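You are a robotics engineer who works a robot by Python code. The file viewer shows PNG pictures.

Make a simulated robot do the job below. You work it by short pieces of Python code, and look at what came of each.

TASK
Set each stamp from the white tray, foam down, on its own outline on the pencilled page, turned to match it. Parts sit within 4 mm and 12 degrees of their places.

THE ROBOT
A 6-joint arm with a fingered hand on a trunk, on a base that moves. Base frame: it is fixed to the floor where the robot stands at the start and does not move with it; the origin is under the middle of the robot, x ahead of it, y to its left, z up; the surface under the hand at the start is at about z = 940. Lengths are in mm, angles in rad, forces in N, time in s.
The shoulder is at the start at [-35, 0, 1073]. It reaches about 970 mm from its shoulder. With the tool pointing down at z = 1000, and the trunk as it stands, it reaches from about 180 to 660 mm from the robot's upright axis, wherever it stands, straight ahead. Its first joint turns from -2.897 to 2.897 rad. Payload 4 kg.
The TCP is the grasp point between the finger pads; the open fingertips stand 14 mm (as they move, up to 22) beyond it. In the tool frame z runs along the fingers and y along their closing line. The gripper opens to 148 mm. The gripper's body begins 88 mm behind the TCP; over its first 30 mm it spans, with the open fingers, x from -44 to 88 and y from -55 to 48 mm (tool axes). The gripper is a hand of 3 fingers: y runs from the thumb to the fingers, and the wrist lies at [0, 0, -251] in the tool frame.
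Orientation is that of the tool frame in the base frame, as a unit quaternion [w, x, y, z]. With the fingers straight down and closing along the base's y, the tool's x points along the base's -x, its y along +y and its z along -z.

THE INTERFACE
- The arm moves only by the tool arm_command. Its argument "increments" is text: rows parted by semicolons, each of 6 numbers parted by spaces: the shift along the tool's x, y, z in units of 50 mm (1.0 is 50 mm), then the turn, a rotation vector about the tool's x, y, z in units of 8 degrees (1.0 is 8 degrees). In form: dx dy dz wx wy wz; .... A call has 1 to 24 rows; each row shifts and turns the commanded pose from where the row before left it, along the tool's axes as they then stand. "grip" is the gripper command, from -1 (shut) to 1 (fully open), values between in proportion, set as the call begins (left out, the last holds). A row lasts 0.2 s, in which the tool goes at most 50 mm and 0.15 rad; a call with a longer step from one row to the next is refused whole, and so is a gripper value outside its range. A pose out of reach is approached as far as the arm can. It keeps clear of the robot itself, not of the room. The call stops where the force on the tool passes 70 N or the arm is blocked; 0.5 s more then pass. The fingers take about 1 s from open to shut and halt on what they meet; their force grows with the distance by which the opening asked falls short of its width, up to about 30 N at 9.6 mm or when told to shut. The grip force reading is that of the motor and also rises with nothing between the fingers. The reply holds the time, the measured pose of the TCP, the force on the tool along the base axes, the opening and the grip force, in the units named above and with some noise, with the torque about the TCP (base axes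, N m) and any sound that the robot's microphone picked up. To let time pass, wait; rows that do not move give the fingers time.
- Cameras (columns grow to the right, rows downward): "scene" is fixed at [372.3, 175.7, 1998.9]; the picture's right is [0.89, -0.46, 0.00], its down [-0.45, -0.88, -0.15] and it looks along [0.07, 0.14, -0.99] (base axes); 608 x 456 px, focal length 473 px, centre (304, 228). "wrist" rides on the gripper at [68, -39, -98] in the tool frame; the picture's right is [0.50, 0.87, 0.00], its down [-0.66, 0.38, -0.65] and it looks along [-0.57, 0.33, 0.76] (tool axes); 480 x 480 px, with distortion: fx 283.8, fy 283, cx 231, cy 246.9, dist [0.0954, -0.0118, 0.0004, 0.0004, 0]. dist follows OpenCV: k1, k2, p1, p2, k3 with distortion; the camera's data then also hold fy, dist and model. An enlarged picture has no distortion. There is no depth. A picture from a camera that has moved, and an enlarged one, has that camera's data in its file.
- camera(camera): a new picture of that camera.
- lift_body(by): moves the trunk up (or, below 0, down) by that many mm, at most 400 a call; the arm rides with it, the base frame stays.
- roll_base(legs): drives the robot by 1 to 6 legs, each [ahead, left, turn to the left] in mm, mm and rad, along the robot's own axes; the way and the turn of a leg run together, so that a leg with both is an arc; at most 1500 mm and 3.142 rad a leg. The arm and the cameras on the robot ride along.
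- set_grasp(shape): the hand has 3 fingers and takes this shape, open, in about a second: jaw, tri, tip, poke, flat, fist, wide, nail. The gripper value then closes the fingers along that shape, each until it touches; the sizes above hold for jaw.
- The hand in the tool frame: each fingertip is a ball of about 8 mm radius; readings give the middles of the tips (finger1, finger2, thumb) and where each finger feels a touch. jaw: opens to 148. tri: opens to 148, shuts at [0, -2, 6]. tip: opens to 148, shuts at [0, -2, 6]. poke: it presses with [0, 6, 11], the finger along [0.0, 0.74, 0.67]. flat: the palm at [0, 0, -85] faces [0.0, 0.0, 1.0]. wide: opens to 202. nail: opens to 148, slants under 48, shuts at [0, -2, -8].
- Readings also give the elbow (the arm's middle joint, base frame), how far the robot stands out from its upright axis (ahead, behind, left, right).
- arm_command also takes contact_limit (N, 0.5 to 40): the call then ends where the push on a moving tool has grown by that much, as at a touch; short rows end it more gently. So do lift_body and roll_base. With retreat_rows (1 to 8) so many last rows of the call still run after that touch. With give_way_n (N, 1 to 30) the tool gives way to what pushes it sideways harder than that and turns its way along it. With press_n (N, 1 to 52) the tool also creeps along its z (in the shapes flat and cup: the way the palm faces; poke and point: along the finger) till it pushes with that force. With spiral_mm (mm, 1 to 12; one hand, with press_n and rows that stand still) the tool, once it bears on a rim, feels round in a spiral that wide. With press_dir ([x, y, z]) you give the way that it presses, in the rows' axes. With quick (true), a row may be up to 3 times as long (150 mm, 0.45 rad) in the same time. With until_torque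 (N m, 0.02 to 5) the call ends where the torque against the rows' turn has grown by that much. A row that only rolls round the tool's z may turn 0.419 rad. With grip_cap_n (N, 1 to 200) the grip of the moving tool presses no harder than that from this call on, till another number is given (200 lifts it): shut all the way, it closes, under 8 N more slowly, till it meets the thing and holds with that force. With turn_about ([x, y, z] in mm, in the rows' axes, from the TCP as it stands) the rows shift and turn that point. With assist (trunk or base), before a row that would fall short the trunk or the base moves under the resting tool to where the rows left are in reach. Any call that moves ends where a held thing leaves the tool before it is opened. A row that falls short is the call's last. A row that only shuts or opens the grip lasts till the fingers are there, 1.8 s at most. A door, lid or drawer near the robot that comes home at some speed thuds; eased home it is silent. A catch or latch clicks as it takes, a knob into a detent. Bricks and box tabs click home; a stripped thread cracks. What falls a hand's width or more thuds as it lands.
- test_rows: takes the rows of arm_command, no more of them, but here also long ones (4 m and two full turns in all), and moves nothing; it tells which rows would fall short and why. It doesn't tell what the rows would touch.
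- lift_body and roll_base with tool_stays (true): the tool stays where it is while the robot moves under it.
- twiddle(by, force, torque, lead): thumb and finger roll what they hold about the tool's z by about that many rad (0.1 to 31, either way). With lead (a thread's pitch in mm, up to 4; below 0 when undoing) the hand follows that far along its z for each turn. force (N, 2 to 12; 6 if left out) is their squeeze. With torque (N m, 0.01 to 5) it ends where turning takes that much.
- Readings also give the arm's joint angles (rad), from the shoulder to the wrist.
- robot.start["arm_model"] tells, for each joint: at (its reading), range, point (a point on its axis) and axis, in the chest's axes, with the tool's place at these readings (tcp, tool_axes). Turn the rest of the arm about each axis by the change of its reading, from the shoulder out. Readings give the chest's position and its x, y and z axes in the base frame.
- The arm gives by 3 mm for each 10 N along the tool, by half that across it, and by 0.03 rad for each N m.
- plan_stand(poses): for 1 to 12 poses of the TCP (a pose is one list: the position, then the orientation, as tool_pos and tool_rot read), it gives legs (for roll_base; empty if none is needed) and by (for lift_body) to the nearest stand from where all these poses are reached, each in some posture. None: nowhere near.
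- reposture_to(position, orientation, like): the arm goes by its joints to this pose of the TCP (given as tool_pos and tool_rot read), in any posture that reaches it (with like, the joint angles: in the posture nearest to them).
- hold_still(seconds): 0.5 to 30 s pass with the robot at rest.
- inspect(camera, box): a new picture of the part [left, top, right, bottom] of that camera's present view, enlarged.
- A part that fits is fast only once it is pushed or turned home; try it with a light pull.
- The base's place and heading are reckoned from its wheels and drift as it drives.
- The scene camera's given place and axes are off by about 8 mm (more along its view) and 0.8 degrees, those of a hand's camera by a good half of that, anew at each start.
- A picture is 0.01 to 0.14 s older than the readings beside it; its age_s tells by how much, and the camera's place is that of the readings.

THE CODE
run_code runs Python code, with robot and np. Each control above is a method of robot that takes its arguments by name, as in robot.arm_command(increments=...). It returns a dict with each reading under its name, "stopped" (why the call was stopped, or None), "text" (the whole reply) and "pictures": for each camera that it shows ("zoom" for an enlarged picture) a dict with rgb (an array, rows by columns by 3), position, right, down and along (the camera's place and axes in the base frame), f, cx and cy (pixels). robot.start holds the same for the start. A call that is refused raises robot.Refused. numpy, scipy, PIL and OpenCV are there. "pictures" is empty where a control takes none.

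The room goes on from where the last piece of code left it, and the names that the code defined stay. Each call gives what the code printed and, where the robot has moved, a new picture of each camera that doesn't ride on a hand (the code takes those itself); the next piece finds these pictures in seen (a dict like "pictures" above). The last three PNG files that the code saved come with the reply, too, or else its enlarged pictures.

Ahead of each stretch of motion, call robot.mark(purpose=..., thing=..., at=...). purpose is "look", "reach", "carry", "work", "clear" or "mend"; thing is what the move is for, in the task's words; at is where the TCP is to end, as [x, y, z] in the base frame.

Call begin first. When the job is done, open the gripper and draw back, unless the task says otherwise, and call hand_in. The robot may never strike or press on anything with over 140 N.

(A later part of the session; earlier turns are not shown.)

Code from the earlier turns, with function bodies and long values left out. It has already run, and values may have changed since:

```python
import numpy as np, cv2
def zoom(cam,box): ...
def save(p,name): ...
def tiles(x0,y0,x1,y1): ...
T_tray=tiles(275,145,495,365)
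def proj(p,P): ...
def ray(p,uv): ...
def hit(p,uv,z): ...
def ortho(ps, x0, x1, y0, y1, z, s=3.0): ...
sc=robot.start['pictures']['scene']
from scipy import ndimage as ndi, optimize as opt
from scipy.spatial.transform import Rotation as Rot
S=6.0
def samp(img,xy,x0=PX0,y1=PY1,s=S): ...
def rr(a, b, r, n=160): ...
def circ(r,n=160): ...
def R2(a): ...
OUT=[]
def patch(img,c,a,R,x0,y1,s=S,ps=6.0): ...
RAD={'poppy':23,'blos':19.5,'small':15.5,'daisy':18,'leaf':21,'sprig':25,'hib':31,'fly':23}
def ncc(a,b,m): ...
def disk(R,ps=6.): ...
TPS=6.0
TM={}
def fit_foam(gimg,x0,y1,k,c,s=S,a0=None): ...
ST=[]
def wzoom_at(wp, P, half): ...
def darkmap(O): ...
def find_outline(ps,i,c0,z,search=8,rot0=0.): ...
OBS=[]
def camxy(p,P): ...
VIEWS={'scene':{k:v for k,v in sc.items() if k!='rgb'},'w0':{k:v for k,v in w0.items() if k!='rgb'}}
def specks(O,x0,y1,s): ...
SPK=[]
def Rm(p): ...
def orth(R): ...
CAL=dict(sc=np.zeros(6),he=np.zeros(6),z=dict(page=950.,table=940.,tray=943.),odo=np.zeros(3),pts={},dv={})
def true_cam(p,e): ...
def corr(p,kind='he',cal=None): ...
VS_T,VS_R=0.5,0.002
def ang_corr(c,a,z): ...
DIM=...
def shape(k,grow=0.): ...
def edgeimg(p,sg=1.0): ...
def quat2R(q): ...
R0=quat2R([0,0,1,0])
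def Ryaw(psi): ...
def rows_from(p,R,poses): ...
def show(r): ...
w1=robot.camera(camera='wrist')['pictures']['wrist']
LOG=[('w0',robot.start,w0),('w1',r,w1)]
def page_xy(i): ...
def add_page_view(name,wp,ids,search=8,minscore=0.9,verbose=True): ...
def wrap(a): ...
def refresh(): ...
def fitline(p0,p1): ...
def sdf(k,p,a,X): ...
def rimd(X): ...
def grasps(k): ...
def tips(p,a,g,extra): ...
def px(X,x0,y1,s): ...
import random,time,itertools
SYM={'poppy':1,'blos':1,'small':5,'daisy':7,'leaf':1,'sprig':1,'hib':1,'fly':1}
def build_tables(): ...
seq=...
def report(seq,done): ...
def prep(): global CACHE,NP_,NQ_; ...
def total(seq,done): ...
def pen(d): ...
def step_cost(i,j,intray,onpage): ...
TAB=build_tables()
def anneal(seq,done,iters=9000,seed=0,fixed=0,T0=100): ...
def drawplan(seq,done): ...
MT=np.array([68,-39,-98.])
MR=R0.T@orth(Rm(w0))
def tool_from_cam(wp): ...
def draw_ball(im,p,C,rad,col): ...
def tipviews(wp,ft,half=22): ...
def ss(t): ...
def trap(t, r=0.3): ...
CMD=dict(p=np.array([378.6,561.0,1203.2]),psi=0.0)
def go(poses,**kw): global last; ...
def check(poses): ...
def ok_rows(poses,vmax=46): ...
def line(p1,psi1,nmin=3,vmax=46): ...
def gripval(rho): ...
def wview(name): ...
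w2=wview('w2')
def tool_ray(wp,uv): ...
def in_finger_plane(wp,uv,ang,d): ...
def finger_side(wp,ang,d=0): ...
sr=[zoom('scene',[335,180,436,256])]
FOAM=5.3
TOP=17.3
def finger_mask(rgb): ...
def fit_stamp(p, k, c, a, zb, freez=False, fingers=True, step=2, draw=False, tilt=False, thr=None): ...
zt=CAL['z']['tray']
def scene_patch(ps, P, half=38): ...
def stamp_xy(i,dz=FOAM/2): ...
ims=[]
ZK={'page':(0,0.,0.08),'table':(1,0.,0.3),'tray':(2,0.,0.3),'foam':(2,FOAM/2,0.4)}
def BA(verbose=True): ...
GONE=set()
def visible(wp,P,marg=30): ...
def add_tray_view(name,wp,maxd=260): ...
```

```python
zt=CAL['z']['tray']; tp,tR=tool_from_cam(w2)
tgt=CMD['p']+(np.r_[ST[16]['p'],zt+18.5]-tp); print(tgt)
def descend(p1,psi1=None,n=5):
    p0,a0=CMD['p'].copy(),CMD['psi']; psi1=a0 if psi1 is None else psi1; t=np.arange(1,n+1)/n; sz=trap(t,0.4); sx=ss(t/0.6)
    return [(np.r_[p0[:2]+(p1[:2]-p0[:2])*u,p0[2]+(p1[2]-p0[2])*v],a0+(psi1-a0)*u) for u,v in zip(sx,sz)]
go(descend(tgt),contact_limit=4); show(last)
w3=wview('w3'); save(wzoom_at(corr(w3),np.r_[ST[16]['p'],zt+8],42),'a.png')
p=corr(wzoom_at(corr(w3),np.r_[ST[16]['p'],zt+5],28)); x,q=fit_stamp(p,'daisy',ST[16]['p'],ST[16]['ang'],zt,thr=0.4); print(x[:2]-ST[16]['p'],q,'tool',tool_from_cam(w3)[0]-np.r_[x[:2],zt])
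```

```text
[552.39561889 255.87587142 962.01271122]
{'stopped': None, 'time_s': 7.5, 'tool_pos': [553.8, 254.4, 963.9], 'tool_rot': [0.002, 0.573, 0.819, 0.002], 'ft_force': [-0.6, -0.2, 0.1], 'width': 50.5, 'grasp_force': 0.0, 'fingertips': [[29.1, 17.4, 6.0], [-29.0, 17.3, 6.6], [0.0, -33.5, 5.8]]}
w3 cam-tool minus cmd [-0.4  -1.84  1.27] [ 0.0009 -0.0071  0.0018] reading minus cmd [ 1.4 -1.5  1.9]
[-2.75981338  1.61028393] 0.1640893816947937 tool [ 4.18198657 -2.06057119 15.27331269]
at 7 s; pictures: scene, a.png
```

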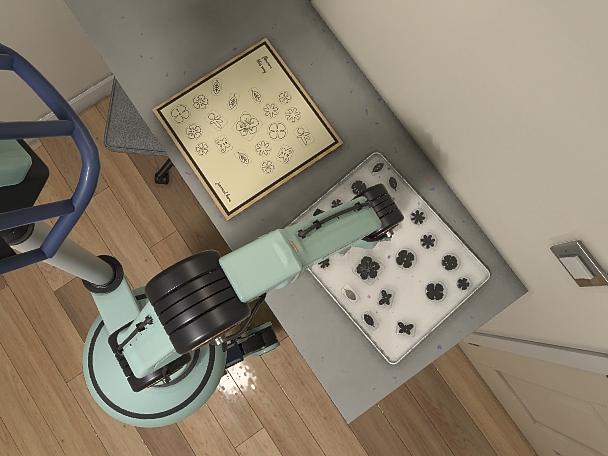

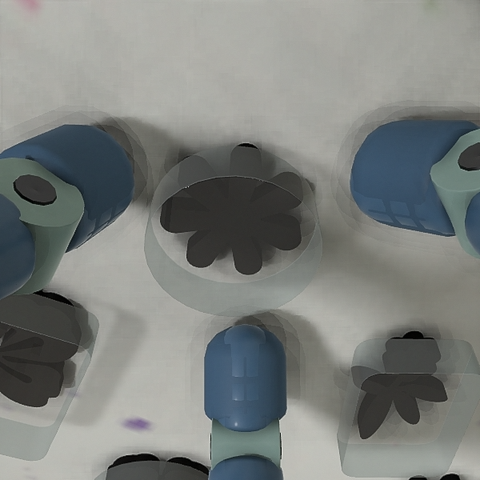

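```python
VS_T,VS_R=1.5,0.003
_cal=dict(CAL)
def add_tray_view(name,wp,maxd=260,tol=6):
    VIEWS[name]={k:v for k,v in wp.items() if k!='rgb'}; cw=corr(wp); zt=CAL['z']['tray']; fm=finger_mask(wp['rgb']); got=[]
    OBS[:]=[o for o in OBS if not(o[0]==name and o[1][0]!='page')]
    for i,s_ in enumerate(ST):
        P=np.r_[s_['p'],zt+3]
        if i in GONE or not visible(wp,P) or np.linalg.norm(P-cw['position'])>maxd: continue
        uv=proj(cw,np.c_[shape(s_['kind'],-3)@R2(s_['ang']).T+s_['p'],np.full(len(shape(s_['kind'])),zt+3)]).astype(int).clip(0,479)
        if fm[uv[:,1],uv[:,0]].mean()>0.1: continue
        p=corr(wzoom_at(cw,P,RAD[s_['kind']]+10)); x,q=fit_stamp(p,s_['kind'],s_['p'],s_['ang'],zt,thr=0.4)
        if q<0.2 and np.linalg.norm(x[:2]-s_['p'])<tol: OBS.append((name,('foam',i),camxy(p,np.r_[x[:2],zt+FOAM/2]))); got.append((i,(x[:2]-s_['p']).round(2).tolist(),round(q,2)))
    for n,(kind,_) in enumerate(SPK):
        P=np.r_[CAL['pts'][(kind,n)],CAL['z'][kind]]
        if not visible(wp,P,15) or np.linalg.norm(P-cw['position'])>maxd+60: continue
        uv=proj(cw,P).astype(int)
        if fm[max(uv[1]-8,0):uv[1]+8,max(uv[0]-8,0):uv[0]+8].any(): continue
        sp=specks(ortho([cw],P[0]-20,P[0]+20,P[1]-20,P[1]+20,P[2],3),P[0]-20,P[1]+20,3)
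        if len(sp):
            d=np.linalg.norm(sp[:,:2]-P[:2],axis=1); j=d.argmin()
            if d[j]<tol: OBS.append((name,(kind,n),camxy(cw,np.r_[sp[j,:2],P[2]]))); got.append(('s',(sp[j,:2]-P[:2]).round(2).tolist()))
    print(got)
add_tray_view('w3',w3); BA()
def true_tool(name):
    p=VIEWS[name]; dv=CAL['dv'][name]; R=Rot.from_rotvec(dv[3:]).as_matrix()@orth(Rm(p))@MR.T
    return p['position']+dv[:3]-R@MT,R
for n,r_,wp in LOG[1:]: print(n,true_tool(n)[0].round(2),Rot.from_matrix(true_tool(n)[1]@R0.T).as_rotvec().round(4),'read',r_['tool_pos'],'cam',tool_from_cam(wp)[0].round(1))
print(ST[16]['p'],CMD)
print(robot.camera(camera='wrist')['pictures']['wrist']['position'],w3['position'])
save(w3,'w.png')
```

```text
[(5, [-4.99, 1.01], 0.15), (13, [-2.3, -1.19], 0.14), (16, [-2.77, 1.59], 0.16), ('s', [-1.23, 0.67]), ('s', [-1.21, 0.78]), ('s', [-3.4, 2.32]), ('s', [-3.7, 3.66]), ('s', [-3.82, 3.66])]
scene [-0.7195 -1.022  -1.0111  0.0046  0.0068 -0.0029]
he [ 1.3956 -0.4655  0.7142  0.0044  0.0032  0.0049] [1.833  2.1696 2.2364 0.0019 0.0038 0.0041] in tool [0.6  1.26 0.85]
z [953.16 942.16 946.13] [2.89 2.91 2.9 ] pt sd [2.59 2.72]
scene 96 rms 0.15 [0.]
w0 42 rms 0.15 [ 0.0026 -0.0247  0.0401  0.0014 -0.0008 -0.    ]
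w1 19 rms 0.12 [-0.3131  0.0636 -0.099  -0.0007 -0.0002  0.0001]
w2 12 rms 0.23 [-0.3441 -0.0884 -1.3322  0.0008  0.0012 -0.0005]
w3 8 rms 0.36 [ 0.6663  0.0325  1.1562  0.0017 -0.0003 -0.    ]
w1 [ 377.83  561.92 1204.18] [-0.0003  0.0002 -0.0016] read [379.4, 562.1, 1202.1] cam [ 378.1  561.9 1204.3]
w2 [ 551.12  251.31 1006.64] [ 0.0074 -0.0029 -1.2207] read [551.8, 251.4, 1005.5] cam [ 551.6  251.3 1008.1]
w3 [552.69 254.23 964.38] [ 0.0068 -0.0049 -1.2199] read [553.8, 254.4, 963.9] cam [552.  254.  963.3]
[551.86351013 254.37112187] {'p': array([552.39561889, 255.87587142, 962.01271122]), 'psi': np.float64(-1.2217304763960306)}
[ 491.3  304.4 1060.9] [ 491.3  304.4 1060.9]
at 7 s; pictures: w.png
```

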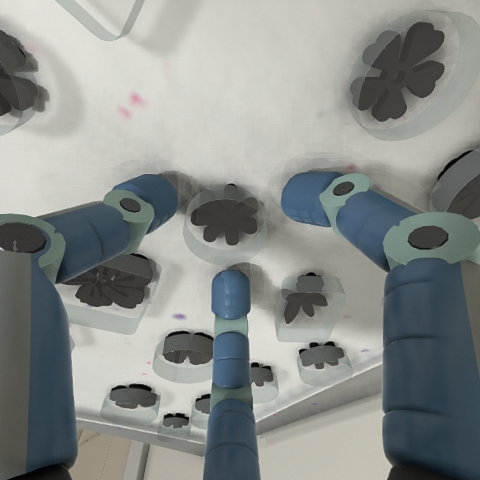

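```python
def still(n=1): return [(CMD['p'].copy(),CMD['psi'])]*n
go(still(1),grip=-1,grip_cap_n=8); print(last['text'])
w4=wview('w4'); zt=CAL['z']['tray']; save(wzoom_at(corr(w4),np.r_[ST[16]['p'],zt+8],36),'a.png')
```

```text
time_s: 8.8
tool_pos: [553.7, 254.5, 963.8]
tool_rot: [0.002, 0.573, 0.82, 0.002]
ft_force: [0.5, -0.6, 0.3]
mean force: [0.19, -0.14, -0.02]
ft_torque: [0.02, -0.02, 0.01]
width: 32.8
grasp_force: 8.4
shape: jaw
fingertips: [[21.3, 11.8, 5.5], [-20.5, 11.6, 5.9], [-0.7, -23.7, 5.9]]
touch: [[15.2, 9.4, 5.8], [-16.0, 8.0, 5.7], [-1.5, -19.0, 6.0]]
joint angles: [-0.052, 0.232, 0.0, 1.852, -0.01, 0.883, -0.293]
elbow: [262.7, 237.3, 1400.9]
joints allow a turn about the tool's z of: [3.316, -2.618]
trunk travel left (down, up): [-225.0, 92.0]
robot x, y, heading: [116.0, 231.5, 0.001]
stands out: [495.0, 302.0, 353.0, 260.0]
chest position: [48.6, 231.8, 1077.9]
chest axes: [[0.9857, -0.002, -0.1686], [0.002, 1.0, 0.0], [0.1686, -0.0003, 0.9857]]
w4 cam-tool minus cmd [-0.5  -1.75  1.28] [ 0.0008 -0.0071  0.0018] reading minus cmd [ 1.3 -1.4  1.8]
at 9 s; pictures: scene, a.png
```

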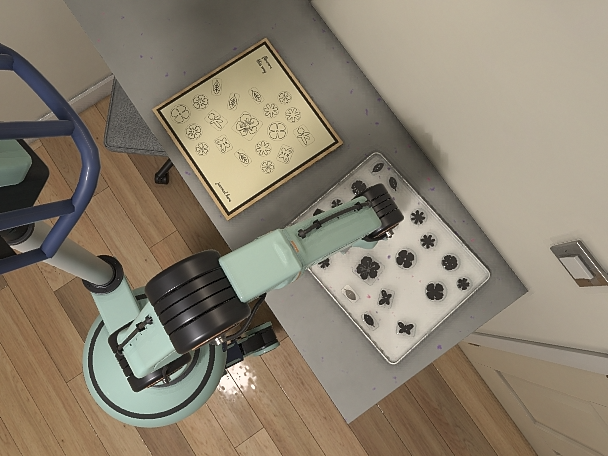

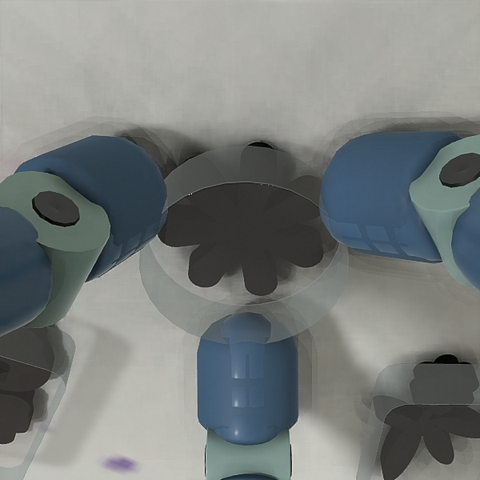

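```python
HELD=[]  # (view, camera xy, surface, tool xy)
READ={n:r_ for n,r_,wp in LOG}
def BA(verbose=True,views=None):
    READ.update({n:r_ for n,r_,wp in LOG})
    pids=list(dict.fromkeys(o[1] for o in OBS)); pi={p:i for i,p in enumerate(pids)}
    vs=[v for v in VIEWS if v!='scene']; vi={v:i for i,v in enumerate(vs)}; zk=['page','table','tray']; nv=6*len(vs)
    P0=np.zeros((len(pids),2))
    for v,pid,xy in OBS[::-1]:
        p=VIEWS[v]; d=Rm(p)@np.r_[xy,1]; P0[pi[pid]]=(p['position']+d*(945-p['position'][2])/d[2])[:2]
    for p in pids:
        if p in CAL['pts']: P0[pi[p]]=CAL['pts'][p]
    x0=np.r_[CAL['sc'],CAL['he'],[CAL['z'][k] for k in zk],CAL['odo'],np.concatenate([CAL['dv'].get(v,np.zeros(6)) for v in vs]),P0.ravel()]
    G={}
    for v in VIEWS:
        oo=[o for o in OBS if o[0]==v]
        if oo: G[v]=(np.array([pi[o[1]] for o in oo]),np.array([o[2] for o in oo]),np.array([ZK[o[1][0]] for o in oo]),VIEWS[v]['position'],orth(Rm(VIEWS[v])))
    RD={v:(np.array(READ[v]['tool_pos']),quat2R(READ[v]['tool_rot'])) for v in vs}
    def res(x,parts=False):
        P=x[18+nv:].reshape(-1,2); z=x[12:15]; out={}; Eh=Rot.from_rotvec(x[9:12]).as_matrix(); ex=[]
        DR=Rot.from_rotvec(x[18:18+nv].reshape(-1,6)[:,3:]).as_matrix()
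        for v,(ii,xy,zi,t,R) in G.items():
            if v=='scene': t,R=t+R@x[:3],R@Rot.from_rotvec(x[3:6]).as_matrix()
            else:
                dv=x[18+6*vi[v]:24+6*vi[v]]; R=DR[vi[v]]@R; t=t+dv[:3]; tR=R@MR.T; tp=t-tR@MT
                t,R=t+R@x[6:9],R@Eh; E=tR@RD[v][1].T
                ex+=[(tp-RD[v][0])/0.7,np.array([E[2,1]-E[1,2],E[0,2]-E[2,0],E[1,0]-E[0,1]])/2/0.002]
                for hv,hxy,sf,txy in HELD:
                    if hv==v:
                        d=R@np.r_[hxy,1]; X=t+d*(z[zk.index(sf)]+FOAM/2-t[2])/d[2]; ex.append(((tR.T@(X-tp))[:2]-txy)/0.4)
                if v=='w0':
                    Q=Rot.from_rotvec([0,0,x[17]]).as_matrix(); t=Q@t+[x[15],x[16],0]; R=Q@R
            d=(np.c_[P[ii],z[zi[:,0].astype(int)]+zi[:,1]]-t)@R
            out[v]=((d[:,:2]/d[:,2:]-xy)*d[:,2:]/zi[:,2:])
        if parts: return out
        pri=[x[:3]/12,x[3:6]/0.012,x[6:9]/3.,x[9:12]/0.006,[(z[1]-940)/5],x[15:18]/[10,10,0.02],(x[18:18+nv].reshape(-1,6)/[VS_T,VS_T,VS_T,VS_R,VS_R,VS_R]).ravel()]
        if HEZ is not None: pri.append([((MR@x[6:9])[2]-HEZ)/0.5])
        return np.concatenate([o.ravel() for o in out.values()]+pri+ex)
    r=opt.least_squares(res,x0,x_scale='jac',loss='soft_l1',f_scale=2.5,max_nfev=20)
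    x=r.x; sd=np.sqrt(np.diag(np.linalg.inv(r.jac.T@r.jac)))
    CAL.update(sc=x[:6],he=x[6:12],z=dict(zip(zk,x[12:15])),odo=x[15:18],pts={p:x[18+nv:].reshape(-1,2)[pi[p]] for p in pids},dv={v:x[18+6*vi[v]:24+6*vi[v]] for v in vs})
    if verbose:
        print('scene',x[:6].round(4)); print('he',x[6:12].round(4),sd[6:12].round(4),'in tool',(MR@x[6:9]).round(2)); print('z',x[12:15].round(2),sd[12:15].round(2),'pt sd',sd[18+nv:][:2].round(2))
        for v,o in res(x,True).items():
            if v!='scene': print(v,len(o),'rms',np.sqrt((o**2).mean()).round(2),'true-cam',CAL['dv'][v].round(4),'true-read',(true_tool(v)[0]-RD[v][0]).round(2))
    refresh()
HEZ=None
def circ_center(ft):
    P=np.array(ft)[:,:2]; return np.linalg.lstsq(np.c_[2*P,np.ones(3)],(P**2).sum(1),rcond=None)[0][:2]
zt=CAL['z']['tray']
p=corr(wzoom_at(corr(w4),np.r_[ST[16]['p'],zt+5],28)); x,q,im=fit_stamp(p,'daisy',ST[16]['p'],ST[16]['ang'],zt,thr=0.4,draw=True); print(x,q,np.degrees(x[2]-ST[16]['ang'])); save(im,'b.png')
HELD.append(('w3',camxy(p,np.r_[x[:2],zt+FOAM/2]),'tray',circ_center(last['fingertips'])*0.5)); print(HELD)
BA()
save(tipviews(w3,READ['w3']['fingertips'],18),'a.png')
```

```text
[552.89247478 255.3190922    5.07415457] 0.17154154181480408 -0.25038722218542125
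[('w3', array([-0.00259256, -0.09629851]), 'tray', array([0.22762927, 0.07548327]))]
scene [-0.594  -0.9332  3.69    0.0043  0.0069 -0.0001]
he [ 0.2524 -0.7002  0.2803  0.004   0.0023  0.0075] [0.4201 1.6911 1.9477 0.0013 0.0021 0.0022] in tool [0.43 0.04 0.67]
z [953.41 942.45 946.42] [2.6  2.6  2.59] pt sd [1.09 0.95]
w0 42 rms 0.15 true-cam [-0.4687 -0.6724 -1.4532  0.0003 -0.0008 -0.    ] true-read [0.11 0.15 0.01]
w1 19 rms 0.12 true-cam [ 0.8516  0.3517 -1.6208 -0.0019 -0.0002 -0.0002] true-read [-0.39 -0.03  0.5 ]
w2 12 rms 0.24 true-cam [ 0.4746  0.1674 -2.1626 -0.0007  0.0017 -0.0008] true-read [ 0.08 -0.    0.36]
w3 8 rms 0.36 true-cam [ 1.6099  0.196   0.7025  0.0007  0.0009 -0.0005] true-read [-0.32 -0.13 -0.  ]
at 9 s; pictures: b.png, a.png
```

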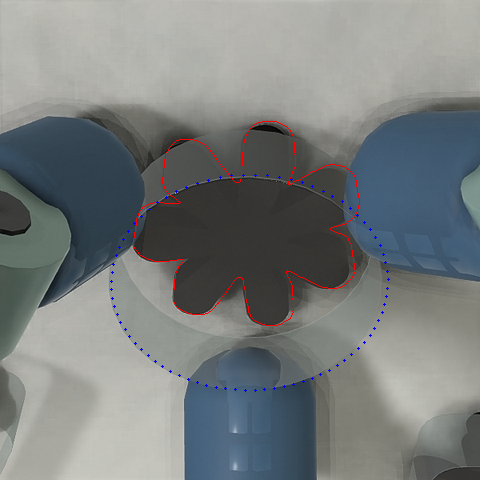

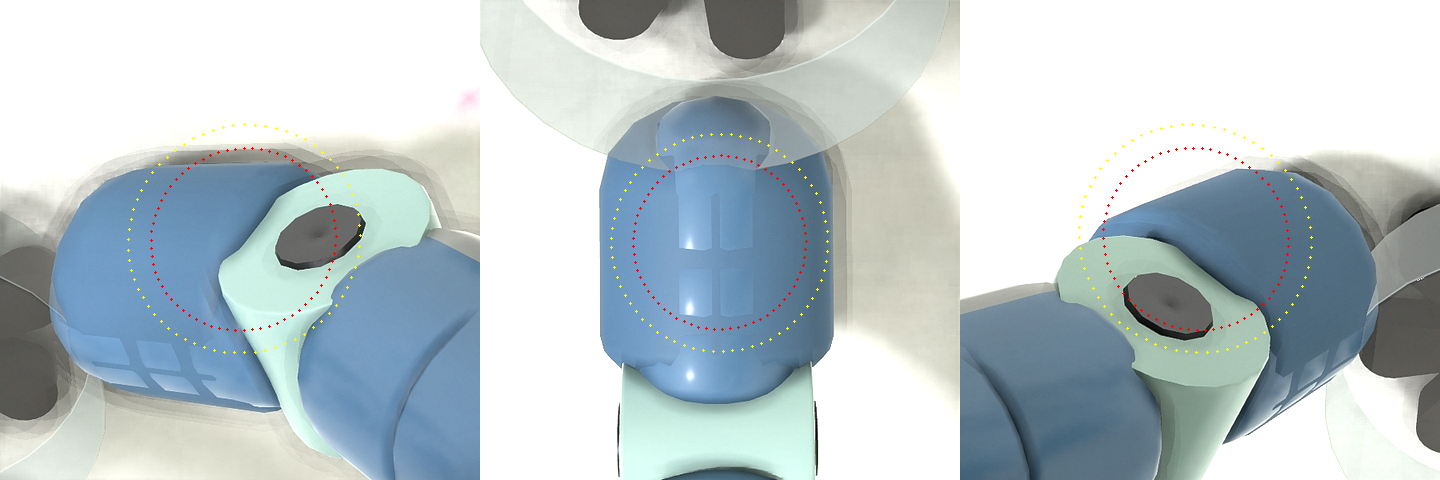

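```python
def wcam(wp=None,r_=None):
    # nominal camera placed by the tool reading
    r_=r_ or last; wp=dict(wp); tR=quat2R(r_['tool_rot']); R=tR@MR
    wp.update(position=np.array(r_['tool_pos'])+tR@MT,right=R[:,0],down=R[:,1],along=R[:,2]); return wp
save(tipviews(w4,last['fingertips'],14),'a.png')
```

```text
at 9 s; pictures: a.png
```

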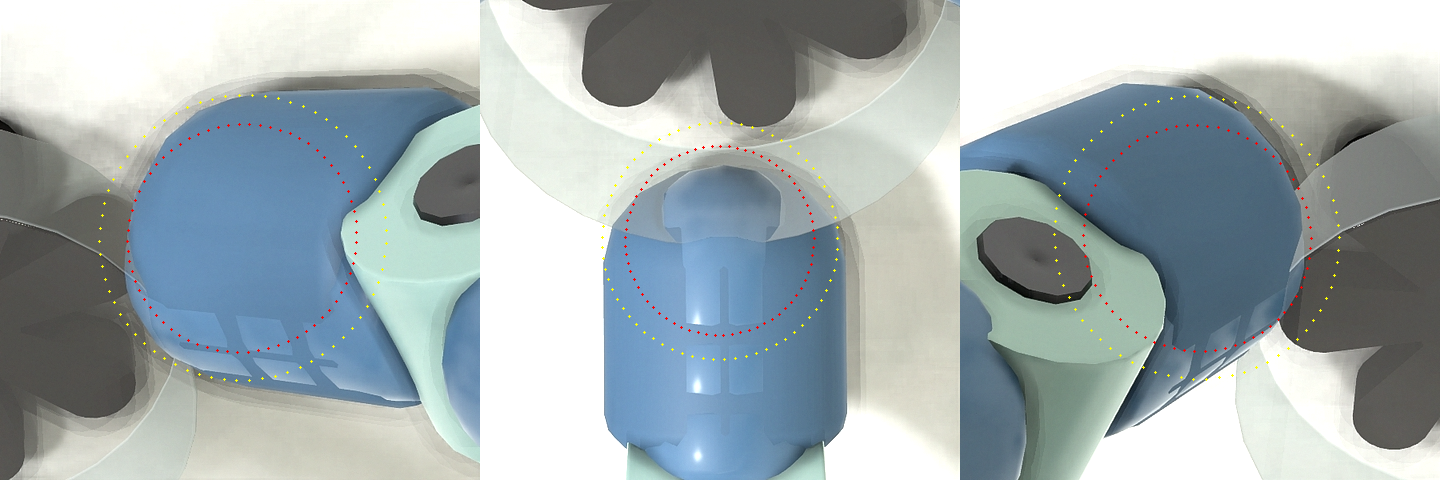

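```python
HEZ=2.4; BA()
def discs(slant,dh):
    t=np.array([2.5,5,8,11,14,17]); s=t*np.sin(slant); z=t*np.cos(slant); r=np.sqrt(np.clip(100-np.clip(z-dh,0,None)**2,0,None)); return s[r>0],r[r>0]
SL_F,SL_T=np.radians(40),np.radians(24)
def finger_pts(p,a,g,extra,thumb,dh):
    # g=(theta, offset xy in the stamp frame, rho); returns disc centres and radii
    c=p+R2(a)@g[1]; X=[];Rr=[]
    for m in range(3):
        t=a+g[0]+m*2*np.pi/3; s,r_=discs(SL_T if m==thumb else SL_F,dh)
        X.append(c+(g[2]+extra+s)[:,None]*np.array([np.cos(t),np.sin(t)])); Rr.append(r_)
    return np.vstack(X),np.concatenate(Rr)
def rect_grasp(k,th):
    t=th+np.arange(3)*2*np.pi/3; U=np.c_[np.cos(t),np.sin(t)]
    r=opt.least_squares(lambda x:sdf(k,np.zeros(2),0,x[:2]+x[2]*U)-8,[0,0,min(DIM[k][:2])+12]); x=r.x; X=x[:2]+x[2]*U
    N=np.array([(sdf(k,np.zeros(2),0,X+e)-sdf(k,np.zeros(2),0,X-e))/0.02 for e in (np.array([.01,0]),np.array([0,.01]))]).T
    return (th,x[:2],x[2]),np.degrees(np.arccos(np.clip((N*U).sum(1),-1,1))),X
for k in ('leaf','fly','sprig','hib'):
    for t in range(0,61,10):
        g,an,X=rect_grasp(k,np.radians(t+(90 if k in('leaf','sprig') else 0))); print(k,t,g[1].round(1),g[2].round(1),an.round(),X.round(0).tolist())
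```

```text
scene [-0.6105 -0.7067  5.3417  0.0043  0.0069 -0.0001]
he [ 0.2549 -1.7876  1.5429  0.004   0.0023  0.0075] [0.4201 0.4529 0.4634 0.0013 0.0021 0.0022] in tool [0.43 0.04 2.34]
z [951.76 940.81 944.77] [0.81 0.84 0.79] pt sd [1.09 0.95]
w0 42 rms 0.15 true-cam [-0.4678 -0.6719 -1.4463  0.0003 -0.0008 -0.    ] true-read [0.11 0.15 0.02]
w1 19 rms 0.12 true-cam [ 0.8543  0.3482 -1.6155 -0.0019 -0.0002 -0.0002] true-read [-0.39 -0.03  0.51]
w2 12 rms 0.24 true-cam [ 0.4731  0.169  -2.1521 -0.0007  0.0017 -0.0008] true-read [0.08 0.   0.37]
w3 8 rms 0.36 true-cam [ 1.6084  0.198   0.713   0.0007  0.0009 -0.0005] true-read [-0.32 -0.13  0.01]
leaf 0 [0.  6.6] 21.9 [ 0. 30. 30.] [[0.0, 28.0], [-19.0, -4.0], [19.0, -4.0]]
leaf 10 [-1.9  6.6] 22.3 [10. 40. 20.] [[-6.0, 28.0], [-19.0, -8.0], [19.0, -1.0]]
leaf 20 [-4.   5.1] 23.3 [ 8. 50. 10.] [[-12.0, 27.0], [-19.0, -13.0], [19.0, 1.0]]
leaf 30 [-5.4  0. ] 24.4 [34. 34.  0.] [[-18.0, 21.0], [-18.0, -21.0], [19.0, 0.0]]
leaf 40 [-4.  -5.1] 23.3 [50.  8. 10.] [[-19.0, 13.0], [-12.0, -27.0], [19.0, -1.0]]
leaf 50 [-1.9 -6.6] 22.3 [40. 10. 20.] [[-19.0, 8.0], [-6.0, -28.0], [19.0, 1.0]]
leaf 60 [-0.  -6.6] 21.9 [30.  0. 30.] [[-19.0, 4.0], [-0.0, -28.0], [19.0, 4.0]]
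fly 0 [ 1.5 -0. ] 26.6 [ 0. 30. 30.] [[28.0, -0.0], [-12.0, 23.0], [-12.0, -23.0]]
fly 10 [1.6 2.3] 27.0 [10. 37. 20.] [[28.0, 7.0], [-16.0, 23.0], [-8.0, -23.0]]
fly 20 [1.5 4.3] 27.7 [ 3. 29. 10.] [[28.0, 14.0], [-20.0, 22.0], [-3.0, -23.0]]
fly 30 [0.  5.1] 28.1 [15. 15.  0.] [[24.0, 19.0], [-24.0, 19.0], [-0.0, -23.0]]
fly 40 [-1.5  4.3] 27.7 [29.  3. 10.] [[20.0, 22.0], [-28.0, 14.0], [3.0, -23.0]]
fly 50 [-1.6  2.3] 27.0 [37. 10. 20.] [[16.0, 23.0], [-28.0, 7.0], [8.0, -23.0]]
fly 60 [-1.5  0. ] 26.6 [30.  0. 30.] [[12.0, 23.0], [-28.0, 0.0], [12.0, -23.0]]
sprig 0 [0.  4.4] 27.7 [ 0. 30. 30.] [[0.0, 32.0], [-24.0, -9.0], [24.0, -9.0]]
sprig 10 [-2.4  4.4] 28.1 [10. 40. 20.] [[-7.0, 32.0], [-24.0, -14.0], [24.0, -5.0]]
sprig 20 [-5.   3.7] 29.5 [ 1. 50. 10.] [[-15.0, 31.0], [-24.0, -19.0], [24.0, -1.0]]
sprig 30 [-6.5 -0. ] 30.5 [26. 26.  0.] [[-22.0, 26.0], [-22.0, -26.0], [24.0, -0.0]]
sprig 40 [-5.  -3.7] 29.5 [50.  1. 10.] [[-24.0, 19.0], [-15.0, -31.0], [24.0, 1.0]]
sprig 50 [-2.4 -4.4] 28.1 [40. 10. 20.] [[-24.0, 14.0], [-7.0, -32.0], [24.0, 5.0]]
sprig 60 [ 0.  -4.4] 27.7 [30.  0. 30.] [[-24.0, 9.0], [0.0, -32.0], [24.0, 9.0]]
hib 0 [-5. -0.] 40.1 [ 0. 16. 16.] [[35.0, -0.0], [-25.0, 35.0], [-25.0, -35.0]]
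hib 10 [-4.   2.2] 39.7 [10.  5. 20.] [[35.0, 9.0], [-30.0, 33.0], [-18.0, -35.0]]
hib 20 [-2.2  4. ] 39.7 [20.  5. 10.] [[35.0, 18.0], [-33.0, 30.0], [-9.0, -35.0]]
hib 30 [0. 5.] 40.1 [16. 16.  0.] [[35.0, 25.0], [-35.0, 25.0], [-0.0, -35.0]]
hib 40 [2.2 4. ] 39.7 [ 5. 20. 10.] [[33.0, 30.0], [-35.0, 18.0], [9.0, -35.0]]
hib 50 [4.  2.2] 39.7 [ 5. 10. 20.] [[30.0, 33.0], [-35.0, 9.0], [18.0, -35.0]]
hib 60 [ 5. -0.] 40.1 [16.  0. 16.] [[25.0, 35.0], [-35.0, -0.0], [25.0, -35.0]]
at 9 s; pictures: none, as the robot has not moved
```

```python
def grasps2(k):
    d=DIM[k]
    if len(d)==1: return [((np.radians(t),np.zeros(2),d[0]+8),0.) for t in range(0,120,3)]
    out=[]
    for t in np.arange(0,120,5):
        per=30 if k=='hib' else 60
        base=t+(90 if k in('leaf','sprig') else 0); dl=abs((t+per/2)%per-per/2)
        if k=='leaf' and dl>10: continue
        pn={0:0,5:1.0,10:3,15:8,20:12,25:12,30:10}[int(dl)]
        out.append((rect_grasp(k,np.radians(base))[0],pn))
    return out
GR={k:grasps2(k) for k in DIM}
BASE=np.array([110.,232.])
def armdir(p): return np.arctan2(p[1]-BASE[1],p[0]-BASE[0])
def q6(p,psi): return -psi+armdir(p)-1.569
EX_PICK,EX_PLACE,DH=4.0,2.5,3.5
def rim_clear(p,a,g,extra,thumb,h):
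    # rim as a wall 8 mm high, 3.5 mm inside the outer edge
    X,Rr=finger_pts(p,a,g,extra,thumb,8.0-h) if 8.0-h>-7.5 else (None,None)
    if X is None or len(X)==0: return 20.
    return float((rimd(X)-3.5-Rr).min())
def build_tables(stamps=None,outs=None):
    TAB={}
    for i,s_ in enumerate(ST):
        if i in GONE: continue
        k=s_['kind']; G=[(g,pn,th) for g,pn in GR[k] for th in range(3)]
        def clr(objs,me,p,a,extra):
            F=[finger_pts(p,a,g,extra,th,DH) for g,pn,th in G]; X=np.array([f[0] for f in F]); Rr=np.array([f[1] for f in F])
            return np.array([(sdf(t['kind'],t.get('real',t['p']),t['ang'],X)-Rr).min(1) if j!=me and np.linalg.norm(t['p']-p)<110 else np.full(len(G),99.) for j,t in enumerate(objs)]).T
        Dp=clr(ST,i,s_['p'],s_['ang'],EX_PICK if k!='leaf' else 3)
        Rp=np.array([rim_clear(s_['p'],s_['ang'],g,EX_PICK if k!='leaf' else 3,th,13.8) for g,pn,th in G])
        psi=np.array([s_['ang']+g[0]+th*2*np.pi/3-1.5*np.pi for g,pn,th in G])
        for j,o in enumerate(OUT):
            if o['kind']!=k: continue
            opts=[];DP=[];DQ=[];RP=[];BS=[]
            for m in range(SYM[k]):
                dl=wrap(o['ang']+m*2*np.pi/SYM[k]-s_['ang'])
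                if SYM[k]>1 and not(-np.radians(55)<dl<np.radians(100)): continue
                for dl_ in ([dl] if abs(dl)<2.6 else [dl,dl-np.sign(dl)*2*np.pi]):
                    # wrist joint at pick and place
                    qa=wrap(q6(s_['p'],psi)); qb=qa-dl_+armdir(o['p'])-armdir(s_['p']); qm=np.maximum(abs(qa),abs(qb))
                    opts+=[(g,dl_,th,-(a_-armdir(s_['p'])+1.569)) for (g,pn,th),a_ in zip(G,qa)]
                    DP.append(Dp);DQ.append(clr(OUT,j,o['p'],s_['ang']+dl_,EX_PLACE));RP.append(Rp)
                    BS.append(np.array([pn for g,pn,th in G])+pen(Rp)*0.7+(dl_-0.3)**2*1.5+np.where(qm>2.8,1e4,0)+0.25*(qa**2+qb**2))
            TAB[i,j]=dict(opts=opts,DP=np.vstack(DP),DQ=np.vstack(DQ),RP=np.concatenate(RP),base=np.concatenate(BS))
    return TAB
def pen(d): return np.clip(6-d,0,None)**2*0.25+np.clip(2.5-d,0,None)**2*4
def prep():
    global NP_,NQ_,CACHE
    CACHE={}; NP_={};NQ_={}
    for key,t in TAB.items():
        NP_[key]=sum(1<<n for n in range(19) if t['DP'][:,n].min()<6); NQ_[key]=sum(1<<n for n in range(19) if t['DQ'][:,n].min()<6)
def report(seq,done):
    intray=np.ones(19,bool);onpage=np.zeros(19,bool)
    for i,j in done: intray[i]=False;onpage[j]=True
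    for i,j in seq:
        c,dp,dq=step_cost(i,j,intray,onpage); b=c.argmin(); g,dl,th,psi=TAB[i,j]['opts'][b]
        print(i,j,ST[i]['kind'],'th',round(np.degrees(g[0])),'thumb',th,'psi',round(np.degrees(psi)),'turn',round(np.degrees(dl)),'tray',dp[b].round(1),'rim',TAB[i,j]['RP'][b].round(1),'page',dq[b].round(1),'cost',c[b].round(1))
        intray[i]=False;onpage[j]=True
t0=time.time(); TAB=build_tables(); prep(); print(time.time()-t0)
res=[]
for first in [(16,8),(16,15),(16,12)]:
    rest=[(i,j) for i,j in seq if ST[i]['kind']!='daisy']+list(zip([17,18],[j for j in (8,12,15) if j!=first[1]]))
    for sd in range(3):
        b=anneal(rest,[first],100000,sd); res.append((b[0],[first]+b[1])); print(first,round(res[-1][0],1))
res.sort(key=lambda t:t[0]); PLAN=res[0][1]; report(PLAN,[])
```

```text
1.705461025238037
(16, 8) 317.3
(16, 8) 317.3
(16, 8) 317.3
(16, 15) 320.6
(16, 15) 320.6
(16, 15) 320.6
(16, 12) 320.8
(16, 12) 320.8
(16, 12) 320.8
16 8 daisy th 24 thumb 2 psi -75 turn 18 tray 21.3 rim 76.2 page 99.0 cost 0.0
11 5 blos th 18 thumb 1 psi 20 turn -58 tray 5.4 rim 8.7 page 99.0 cost 3.4
4 6 sprig th 90 thumb 1 psi -51 turn 15 tray 24.2 rim 7.1 page 12.7 cost 0.1
3 3 leaf th 200 thumb 1 psi -123 turn 133 tray 2.8 rim -3.3 page 18.9 cost 121.0
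1 2 leaf th 145 thumb 1 psi -196 turn 161 tray 0.3 rim 1.0 page 11.5 cost 48.6
0 14 leaf th 200 thumb 0 psi 28 turn -84 tray 99.0 rim 0.5 page 37.1 cost 24.9
18 15 daisy th 21 thumb 0 psi -154 turn 31 tray 7.4 rim 18.6 page 6.3 cost 0.7
12 1 blos th 87 thumb 1 psi -32 turn -31 tray 7.1 rim 12.8 page 5.8 cost 1.5
15 10 small th 36 thumb 1 psi -48 turn 47 tray 19.9 rim 5.7 page 9.7 cost 0.7
14 7 small th 3 thumb 1 psi -38 turn 35 tray 31.3 rim 3.9 page 5.9 cost 1.3
10 13 poppy th 72 thumb 2 psi -177 turn 184 tray 25.1 rim 26.0 page 7.0 cost 13.4
17 12 daisy th 30 thumb 2 psi -78 turn -26 tray 11.5 rim 11.5 page -0.8 cost 56.4
13 18 small th 105 thumb 1 psi -120 turn 0 tray 99.0 rim 6.3 page 3.2 cost 2.6
8 9 hib th 30 thumb 2 psi 24 turn 4 tray 5.6 rim 46.0 page 3.6 cost 3.1
9 0 poppy th 81 thumb 1 psi -40 turn -29 tray 29.5 rim 80.3 page 6.1 cost 1.4
5 16 sprig th 155 thumb 0 psi -67 turn -41 tray 99.0 rim 61.0 page 4.4 cost 3.4
6 11 fly th 10 thumb 1 psi -93 turn 48 tray 18.6 rim 45.9 page 4.3 cost 4.2
2 4 leaf th 95 thumb 1 psi -39 turn -8 tray 99.0 rim 1.8 page 10.3 cost 5.9
7 17 fly th 5 thumb 2 psi -62 turn -101 tray 99.0 rim 11.4 page 0.9 cost 24.8
at 9 s; pictures: none, as the robot has not moved
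```

```python
def arc(p1,psi1,zc,up=22.,down=20.,vmax=46,nmin=8,start_rows=0):
    # rise, travel and turn at height zc, sink: one blended path; the first `up` and last `down` mm are straight
    p0,a0=CMD['p'].copy(),CMD['psi']; p1=np.array(p1,float)
    for n in range(nmin,25-start_rows):
        t=np.arange(1,n+1); nu=3.0 if zc-p0[2]>25 else 2.0; nd=4.0 if zc-p1[2]>15 else 3.0
        tt=np.linspace(0,n,400); zf=lambda t:p0[2]+(zc-p0[2])*ss(t/nu)+(p1[2]-zc)*ss((t-(n-nd))/nd)
        z=zf(tt); t0=tt[np.argmax(z>=min(p0[2]+up,zc-1e-3))] if up>0 else 0.; t1=tt[len(tt)-1-np.argmax(z[::-1]>=min(p1[2]+down,zc-1e-3))]-0.5 if down>0 else n
        s=trap((t-t0)/(t1-t0),0.3 if n<22 else 0.15)
        poses=[(np.r_[p0[:2]+(p1[:2]-p0[:2])*u,zz],a0+(psi1-a0)*u) for u,zz in zip(s,zf(t))]
        if ok_rows(poses,vmax): return poses
    raise Exception('too long')
def tool_now():
    R=quat2R(last['tool_rot']); v=R@np.array([0,1,0.]); return np.array(last['tool_pos']),R,CMD['psi']+wrap(np.arctan2(v[1],v[0])-np.pi/2-CMD['psi'])
def in_hand(k,c,a,zb,freez=False,thr=0.4):
    # fit the held stamp; returns its foam-bottom centre in the tool frame and its angle relative to the hand
    tp,tR,ps=tool_now(); wp=robot.camera(camera='wrist')['pictures']['wrist']; cw=corr(wcam(wp))
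    p=corr(wcam(wzoom_at(cw,np.r_[c,zb+6],RAD[k]+12))); x,q,im=fit_stamp(p,k,c,a,zb,thr=thr,draw=True,freez=freez)
    X=np.r_[x[:2],zb+(x[3] if freez else 0)]
    return dict(t=tR.T@(X-tp),a=x[2]-ps,X=X,ang=x[2],q=q,im=im)
H=in_hand('daisy',ST[16]['p'],ST[16]['ang'],CAL['z']['tray']); print(H['t'].round(2),np.degrees(H['a']),H['q'])
def place_pose(j,H,dl_hint,bias=(0,0),k=None):
    o=OUT[j]; per=2*np.pi/SYM[o['kind']]; want=CMD['psi']+dl_hint; psi=o['ang']-H['a']; psi+=np.round((want-psi)/per)*per
    return np.r_[o['p']+bias,CAL['z']['page']]-Ryaw(psi)@H['t'],psi
BIAS={8:np.array([-0.2,0.8])}
pt,psi=place_pose(8,H,np.radians(18),BIAS[8]); err=np.array(last['tool_pos'])-CMD['p']; print(pt,np.degrees(psi),err)
hov=pt+[0,0,16]-[0,0,err[2]]
poses=arc(hov,psi,CAL['z']['page']+19+36,down=8); print(len(poses),check(poses)); print(np.array([np.r_[p,np.degrees(a)] for p,a in poses]).round(1))
```

```text
[ 0.32  0.02 19.03] 360.73378802460223 0.1747676432132721
[513.29448259 601.59850853 970.78975088] -52.03090375732554 [ 1.30438111 -1.37587142  1.78728878]
14 every row is in reach
[[ 552.4  255.9  973.6  -70. ]
 [ 552.1  258.6  995.2  -69.9]
 [ 549.8  279.2 1006.8  -68.8]
 [ 545.7  315.1 1006.8  -66.9]
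 [ 540.9  357.5 1006.8  -64.7]
 [ 536.1  400.2 1006.8  -62.5]
 [ 531.2  443.  1006.8  -60.3]
 [ 526.4  485.7 1006.8  -58.1]
 [ 521.6  528.4 1006.8  -55.8]
 [ 517.1  567.6 1006.8  -53.8]
 [ 514.1  594.1 1003.4  -52.4]
 [ 513.3  601.6  995.9  -52. ]
 [ 513.3  601.6  988.4  -52. ]
 [ 513.3  601.6  985.   -52. ]]
at 9 s; pictures: scene, 140_zoom.png
```

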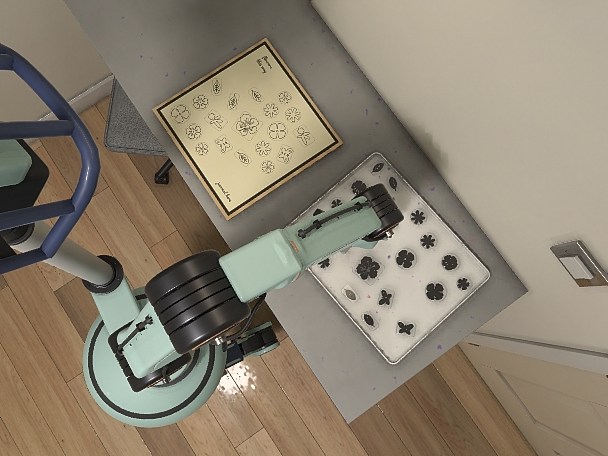

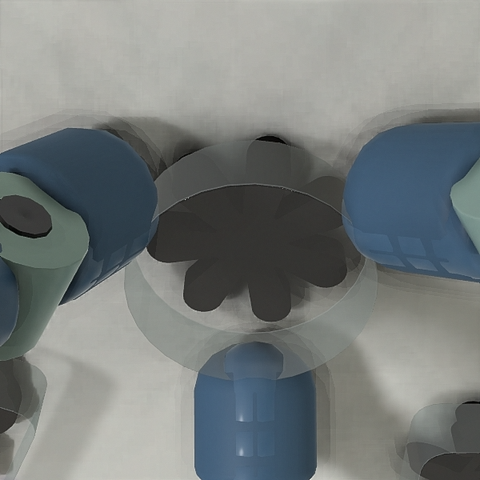

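```python
robot.mark(purpose='carry',thing='daisy stamp',at=[float(v) for v in pt])
GONE.add(16); go(poses); show(last); print(last['joint angles'])
w5=wview('w5'); save(w5,'w.png')
tp,tR,ps=tool_now(); X=tp+tR@H['t']
H2=in_hand('daisy',X[:2],ps+H['a'],X[2]); print(H2['t'].round(2),np.degrees(H2['a']),H2['q']); save(H2['im'],'b.png')
H3=in_hand('daisy',X[:2],ps+H['a'],X[2],freez=True); print(H3['t'].round(2),np.degrees(H3['a']),H3['q'])
add_page_view('w5',w5,range(19),search=5,minscore=0.93); BA()
save(w5,'w.png')
```

```text
{'stopped': None, 'time_s': 11.9, 'tool_pos': [514.6, 600.4, 985.4], 'tool_rot': [0.001, 0.439, 0.899, 0.001], 'ft_force': [0.2, 0.1, 0.1], 'width': 32.8, 'grasp_force': 8.0, 'fingertips': [[19.7, 12.0, 6.5], [-20.5, 11.6, 5.9], [-0.7, -23.7, 5.9]]}
[-0.747, 0.476, 0.0, 1.436, -0.129, 1.103, 0.134]
w5 cam-tool minus cmd [ 1.12 -0.27  2.25] [ 0.0028 -0.006  -0.0018] reading minus cmd [ 1.3 -1.2  0.4]
[-0.24  0.28 19.03] 360.1030763839533 0.19796974956989288
[-2.92  1.7  23.1 ] 360.37170255601484 0.1733630746603012
[(4, [1.66, 1.21], 0.978), (16, [1.84, 0.45], 0.947)]
scene [-1.4373 -0.7812  4.6798  0.0043  0.0079  0.0018]
he [ 0.3515 -1.7826  1.5433  0.0037  0.0008  0.009 ] [0.4146 0.4531 0.4634 0.0013 0.0018 0.0019] in tool [0.47 0.13 2.33]
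z [951.48 940.52 944.52] [0.73 0.76 0.72] pt sd [0.8  0.72]
w0 42 rms 0.16 true-cam [-0.4573 -0.6666 -1.5132  0.0002 -0.0006 -0.    ] true-read [ 0.11  0.15 -0.06]
w1 19 rms 0.13 true-cam [ 1.199   0.6083 -1.7565 -0.0017 -0.0004 -0.0001] true-read [-0.04  0.26  0.39]
w2 12 rms 0.25 true-cam [ 0.5616  0.0404 -2.2665 -0.0006  0.0017 -0.0007] true-read [ 0.17 -0.12  0.25]
w3 8 rms 0.37 true-cam [ 1.7059  0.0633  0.5407  0.0007  0.001  -0.0005] true-read [-0.22 -0.26 -0.17]
w5 2 rms 0.11 true-cam [-0.2073 -0.7044 -0.8854 -0.0017  0.0024  0.0005] true-read [-0.62  0.1   0.84]
at 12 s; pictures: scene, b.png, w.png
```

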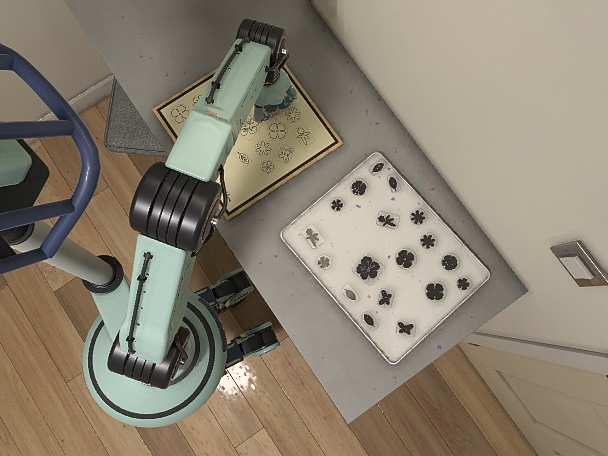

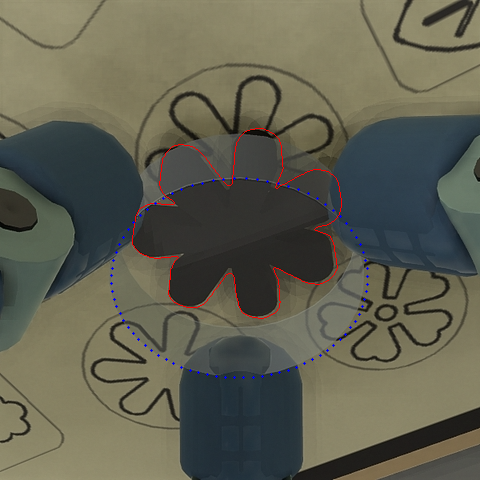

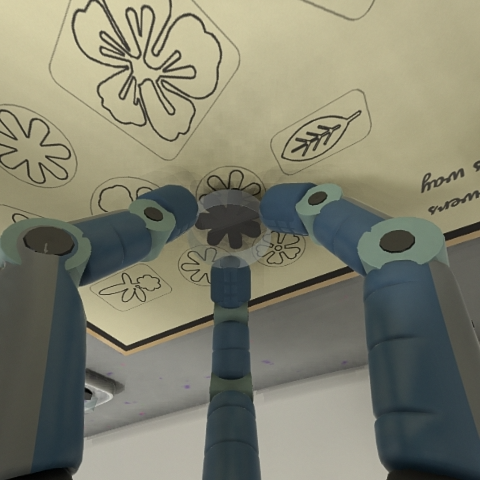

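```python
PLACED={}
def find_outline2(p,i,c0,z,occl=()):
    o=OUT[i];R=RAD[o['kind']];E=R+14; x0,y1=c0[0]-E,c0[1]+E
    O=ortho([p],x0,c0[0]+E,c0[1]-E,y1,z,S)
    bad=finger_mask(p['rgb']).astype(np.uint8)
    for k,c,a,zb in occl:
        P=shape(k,2.5)@R2(a).T+c; Q=np.vstack([np.c_[P,np.full(len(P),zb+h)] for h in (0,TOP)])
        if ((Q-p['position'])@p['along']).min()>20: cv2.fillConvexPoly(bad,cv2.convexHull(proj(p,Q).clip(-3000,3000).astype(np.int32)),1)
    pm=dict(p); pm['rgb']=np.dstack([(1-bad)*255]*3).astype(np.uint8); val=ortho([pm],x0,c0[0]+E,c0[1]-E,y1,z,S)[...,0]>200
    O[~val]=np.median(O[val],axis=0) if val.any() else 0
    val=ndi.binary_erosion(val,iterations=9).astype(np.float32)
    d0=darkmap(O); n=int(R*4); t=np.arange(-n,n+1)/4; X,Y=np.meshgrid(t,-t); G=np.stack([X,Y],-1)
    m=disk(R,4)&(samp(val,G+c0,x0,y1)>0.99); frac=m.sum()/disk(R,4).sum()
    if frac<0.45: return c0,0,frac
    x=np.array(c0,float); G=G[m]
    for sg in (1.5,0.0):
        d=cv2.GaussianBlur(d0,(0,0),np.hypot(2.0,sg*S)); T=o['T'] if sg==0 else cv2.GaussianBlur(o['T'].astype(np.float32),(0,0),sg*4); Tm=T[m]-T[m].mean(); Tm/=np.linalg.norm(Tm)
        def f(y):
            v=samp(d,G@R2(o['ang']-o['a']).T+x+(y-1),x0,y1); v=v-v.mean(); return v/np.sqrt((v*v).sum()+1e-9)-Tm
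        r=opt.least_squares(f,np.ones(2),diff_step=0.03,max_nfev=20); x=x+r.x-1
    return x,1-r.cost,frac
def occluders(held=None):
    oc=[(OUT[j]['kind'],v[:2],v[2],CAL['z']['page']) for j,v in PLACED.items()]
    if held is not None:
        tp,tR,ps=tool_now(); X=tp+tR@held['t']; oc.append((held['k'],X[:2],ps+held['a'],X[2]))
    return oc
def add_page_view(name,wp,held=None,maxd=230):
    VIEWS[name]={k:v for k,v in wp.items() if k!='rgb'}; OBS[:]=[o for o in OBS if not(o[0]==name and o[1][0]=='page')]
    cw=corr(wcam(wp)); zp=CAL['z']['page']; got=[]
    for i,o in enumerate(OUT):
        P=np.r_[o['p'],zp]
        if i in PLACED or not visible(wcam(wp),P,5) or np.linalg.norm(P-cw['position'])>maxd: continue
        zc=corr(wcam(wzoom_at(cw,P,RAD[o['kind']]+10))); c2,s_,fr=find_outline2(zc,i,o['p'],zp,occluders(held))
        if s_>0.85: OBS.append((name,('page',i),camxy(zc,np.r_[c2,zp])))
        if s_>0: got.append((i,(c2-o['p']).round(2).tolist(),round(float(s_),2),round(float(fr),2)))
    print(got); return got
H['k']='daisy'; H['t'][:2]=[0.0,0.15]; H['a']=np.radians(360.4)
add_page_view('w5',w5,H); BA(); save(w5,'w.png')
```

```text
[(4, [0.15, -0.22], 0.96, 1.0), (7, [-0.34, -0.0], 0.97, 0.49), (9, [0.54, 0.15], 0.93, 0.83), (15, [0.55, 0.51], 0.96, 0.85), (16, [-0.06, 0.66], 0.96, 0.89), (17, [1.81, 1.74], 0.26, 0.51)]
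scene [-0.7247 -0.7224  4.8464  0.0043  0.0072  0.0017]
he [ 0.274  -1.7558  1.5648  0.0041  0.0012  0.009 ] [0.3994 0.4505 0.4617 0.0011 0.0017 0.0018] in tool [0.4  0.08 2.33]
z [951.39 940.43 944.45] [0.71 0.74 0.71] pt sd [0.8  0.71]
w0 42 rms 0.16 true-cam [-0.4777 -0.6602 -1.5109  0.0001 -0.0009 -0.    ] true-read [ 0.11  0.15 -0.05]
w1 19 rms 0.14 true-cam [ 1.2344  0.6681 -1.7221 -0.0019 -0.0004 -0.0002] true-read [0.01 0.29 0.42]
w2 12 rms 0.24 true-cam [ 0.5584  0.0439 -2.31   -0.0007  0.0017 -0.0008] true-read [ 0.17 -0.13  0.21]
w3 8 rms 0.36 true-cam [ 1.7003  0.0859  0.5133  0.0006  0.0009 -0.0005] true-read [-0.22 -0.25 -0.19]
w5 5 rms 0.21 true-cam [-0.2498 -0.8069 -0.844  -0.0011  0.0025  0.0008] true-read [-0.66  0.08  0.86]
at 12 s; pictures: w.png
```

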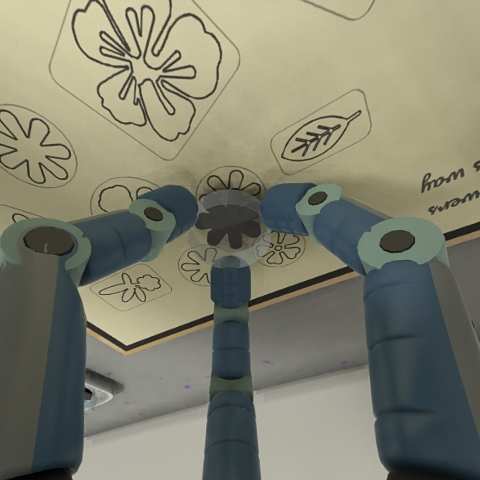

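```python
pt,psi=place_pose(8,H,0,BIAS[8]); tt=true_tool('w5')[0]; tp,tR,ps=tool_now()
tgt=CMD['p']+(pt-tt)-[0,0,0.6]; print(pt,tt,tgt,np.degrees(psi-ps))
go(descend(tgt,CMD['psi']+psi-ps,4)+[(tgt,CMD['psi']+psi-ps)],contact_limit=8); show(last); print(last['joint angles'])
w6=wview('w6'); add_page_view('w6',w6,H)
tp,tR,ps=tool_now(); X=tp+tR@H['t']; print('foam bottom by reading',X-np.r_[OUT[8]['p'],CAL['z']['page']])
H2=in_hand('daisy',X[:2],ps+H['a'],CAL['z']['page']); print(H2['X'][:2]-OUT[8]['p'],H2['t'].round(2),np.degrees(H2['a']),H2['q']); save(H2['im'],'b.png')
```

```text
[513.73278398 601.85995464 970.41332923] [513.94180691 600.47642028 986.2573577 ] [513.08545966 602.98204288 968.55843363] 0.25073810758844695
{'stopped': None, 'time_s': 13.2, 'tool_pos': [513.3, 600.9, 968.6], 'tool_rot': [0.001, 0.439, 0.899, 0.002], 'ft_force': [0.6, 0.0, 3.1], 'width': 33.1, 'grasp_force': 8.1, 'fingertips': [[19.7, 12.0, 6.5], [-20.2, 10.8, 6.0], [-0.7, -23.7, 5.9]]}
[-0.745, 0.496, 0.0, 1.457, -0.131, 1.063, 0.138]
w6 cam-tool minus cmd [-0.13 -1.58  2.4 ] [ 0.0038 -0.0051 -0.0052] reading minus cmd [ 0.2 -2.1  0. ]
[(4, [-0.68, -0.42], 0.96, 0.83), (7, [-1.13, -0.11], 0.96, 0.92), (9, [-0.31, -0.06], 0.93, 0.86), (12, [-1.09, 0.33], 0.96, 0.54), (15, [-0.33, 0.39], 0.95, 0.59), (16, [-1.02, 0.65], 0.95, 0.99), (17, [4.9, 5.98], 0.18, 0.47)]
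foam bottom by reading [-0.56482649 -0.10880921 -1.81246867]
[-1.26145065  0.11894743] [ 0.61 -0.25 17.21] 359.3109521827442 0.24996154010295868
at 13 s; pictures: scene, b.png
```

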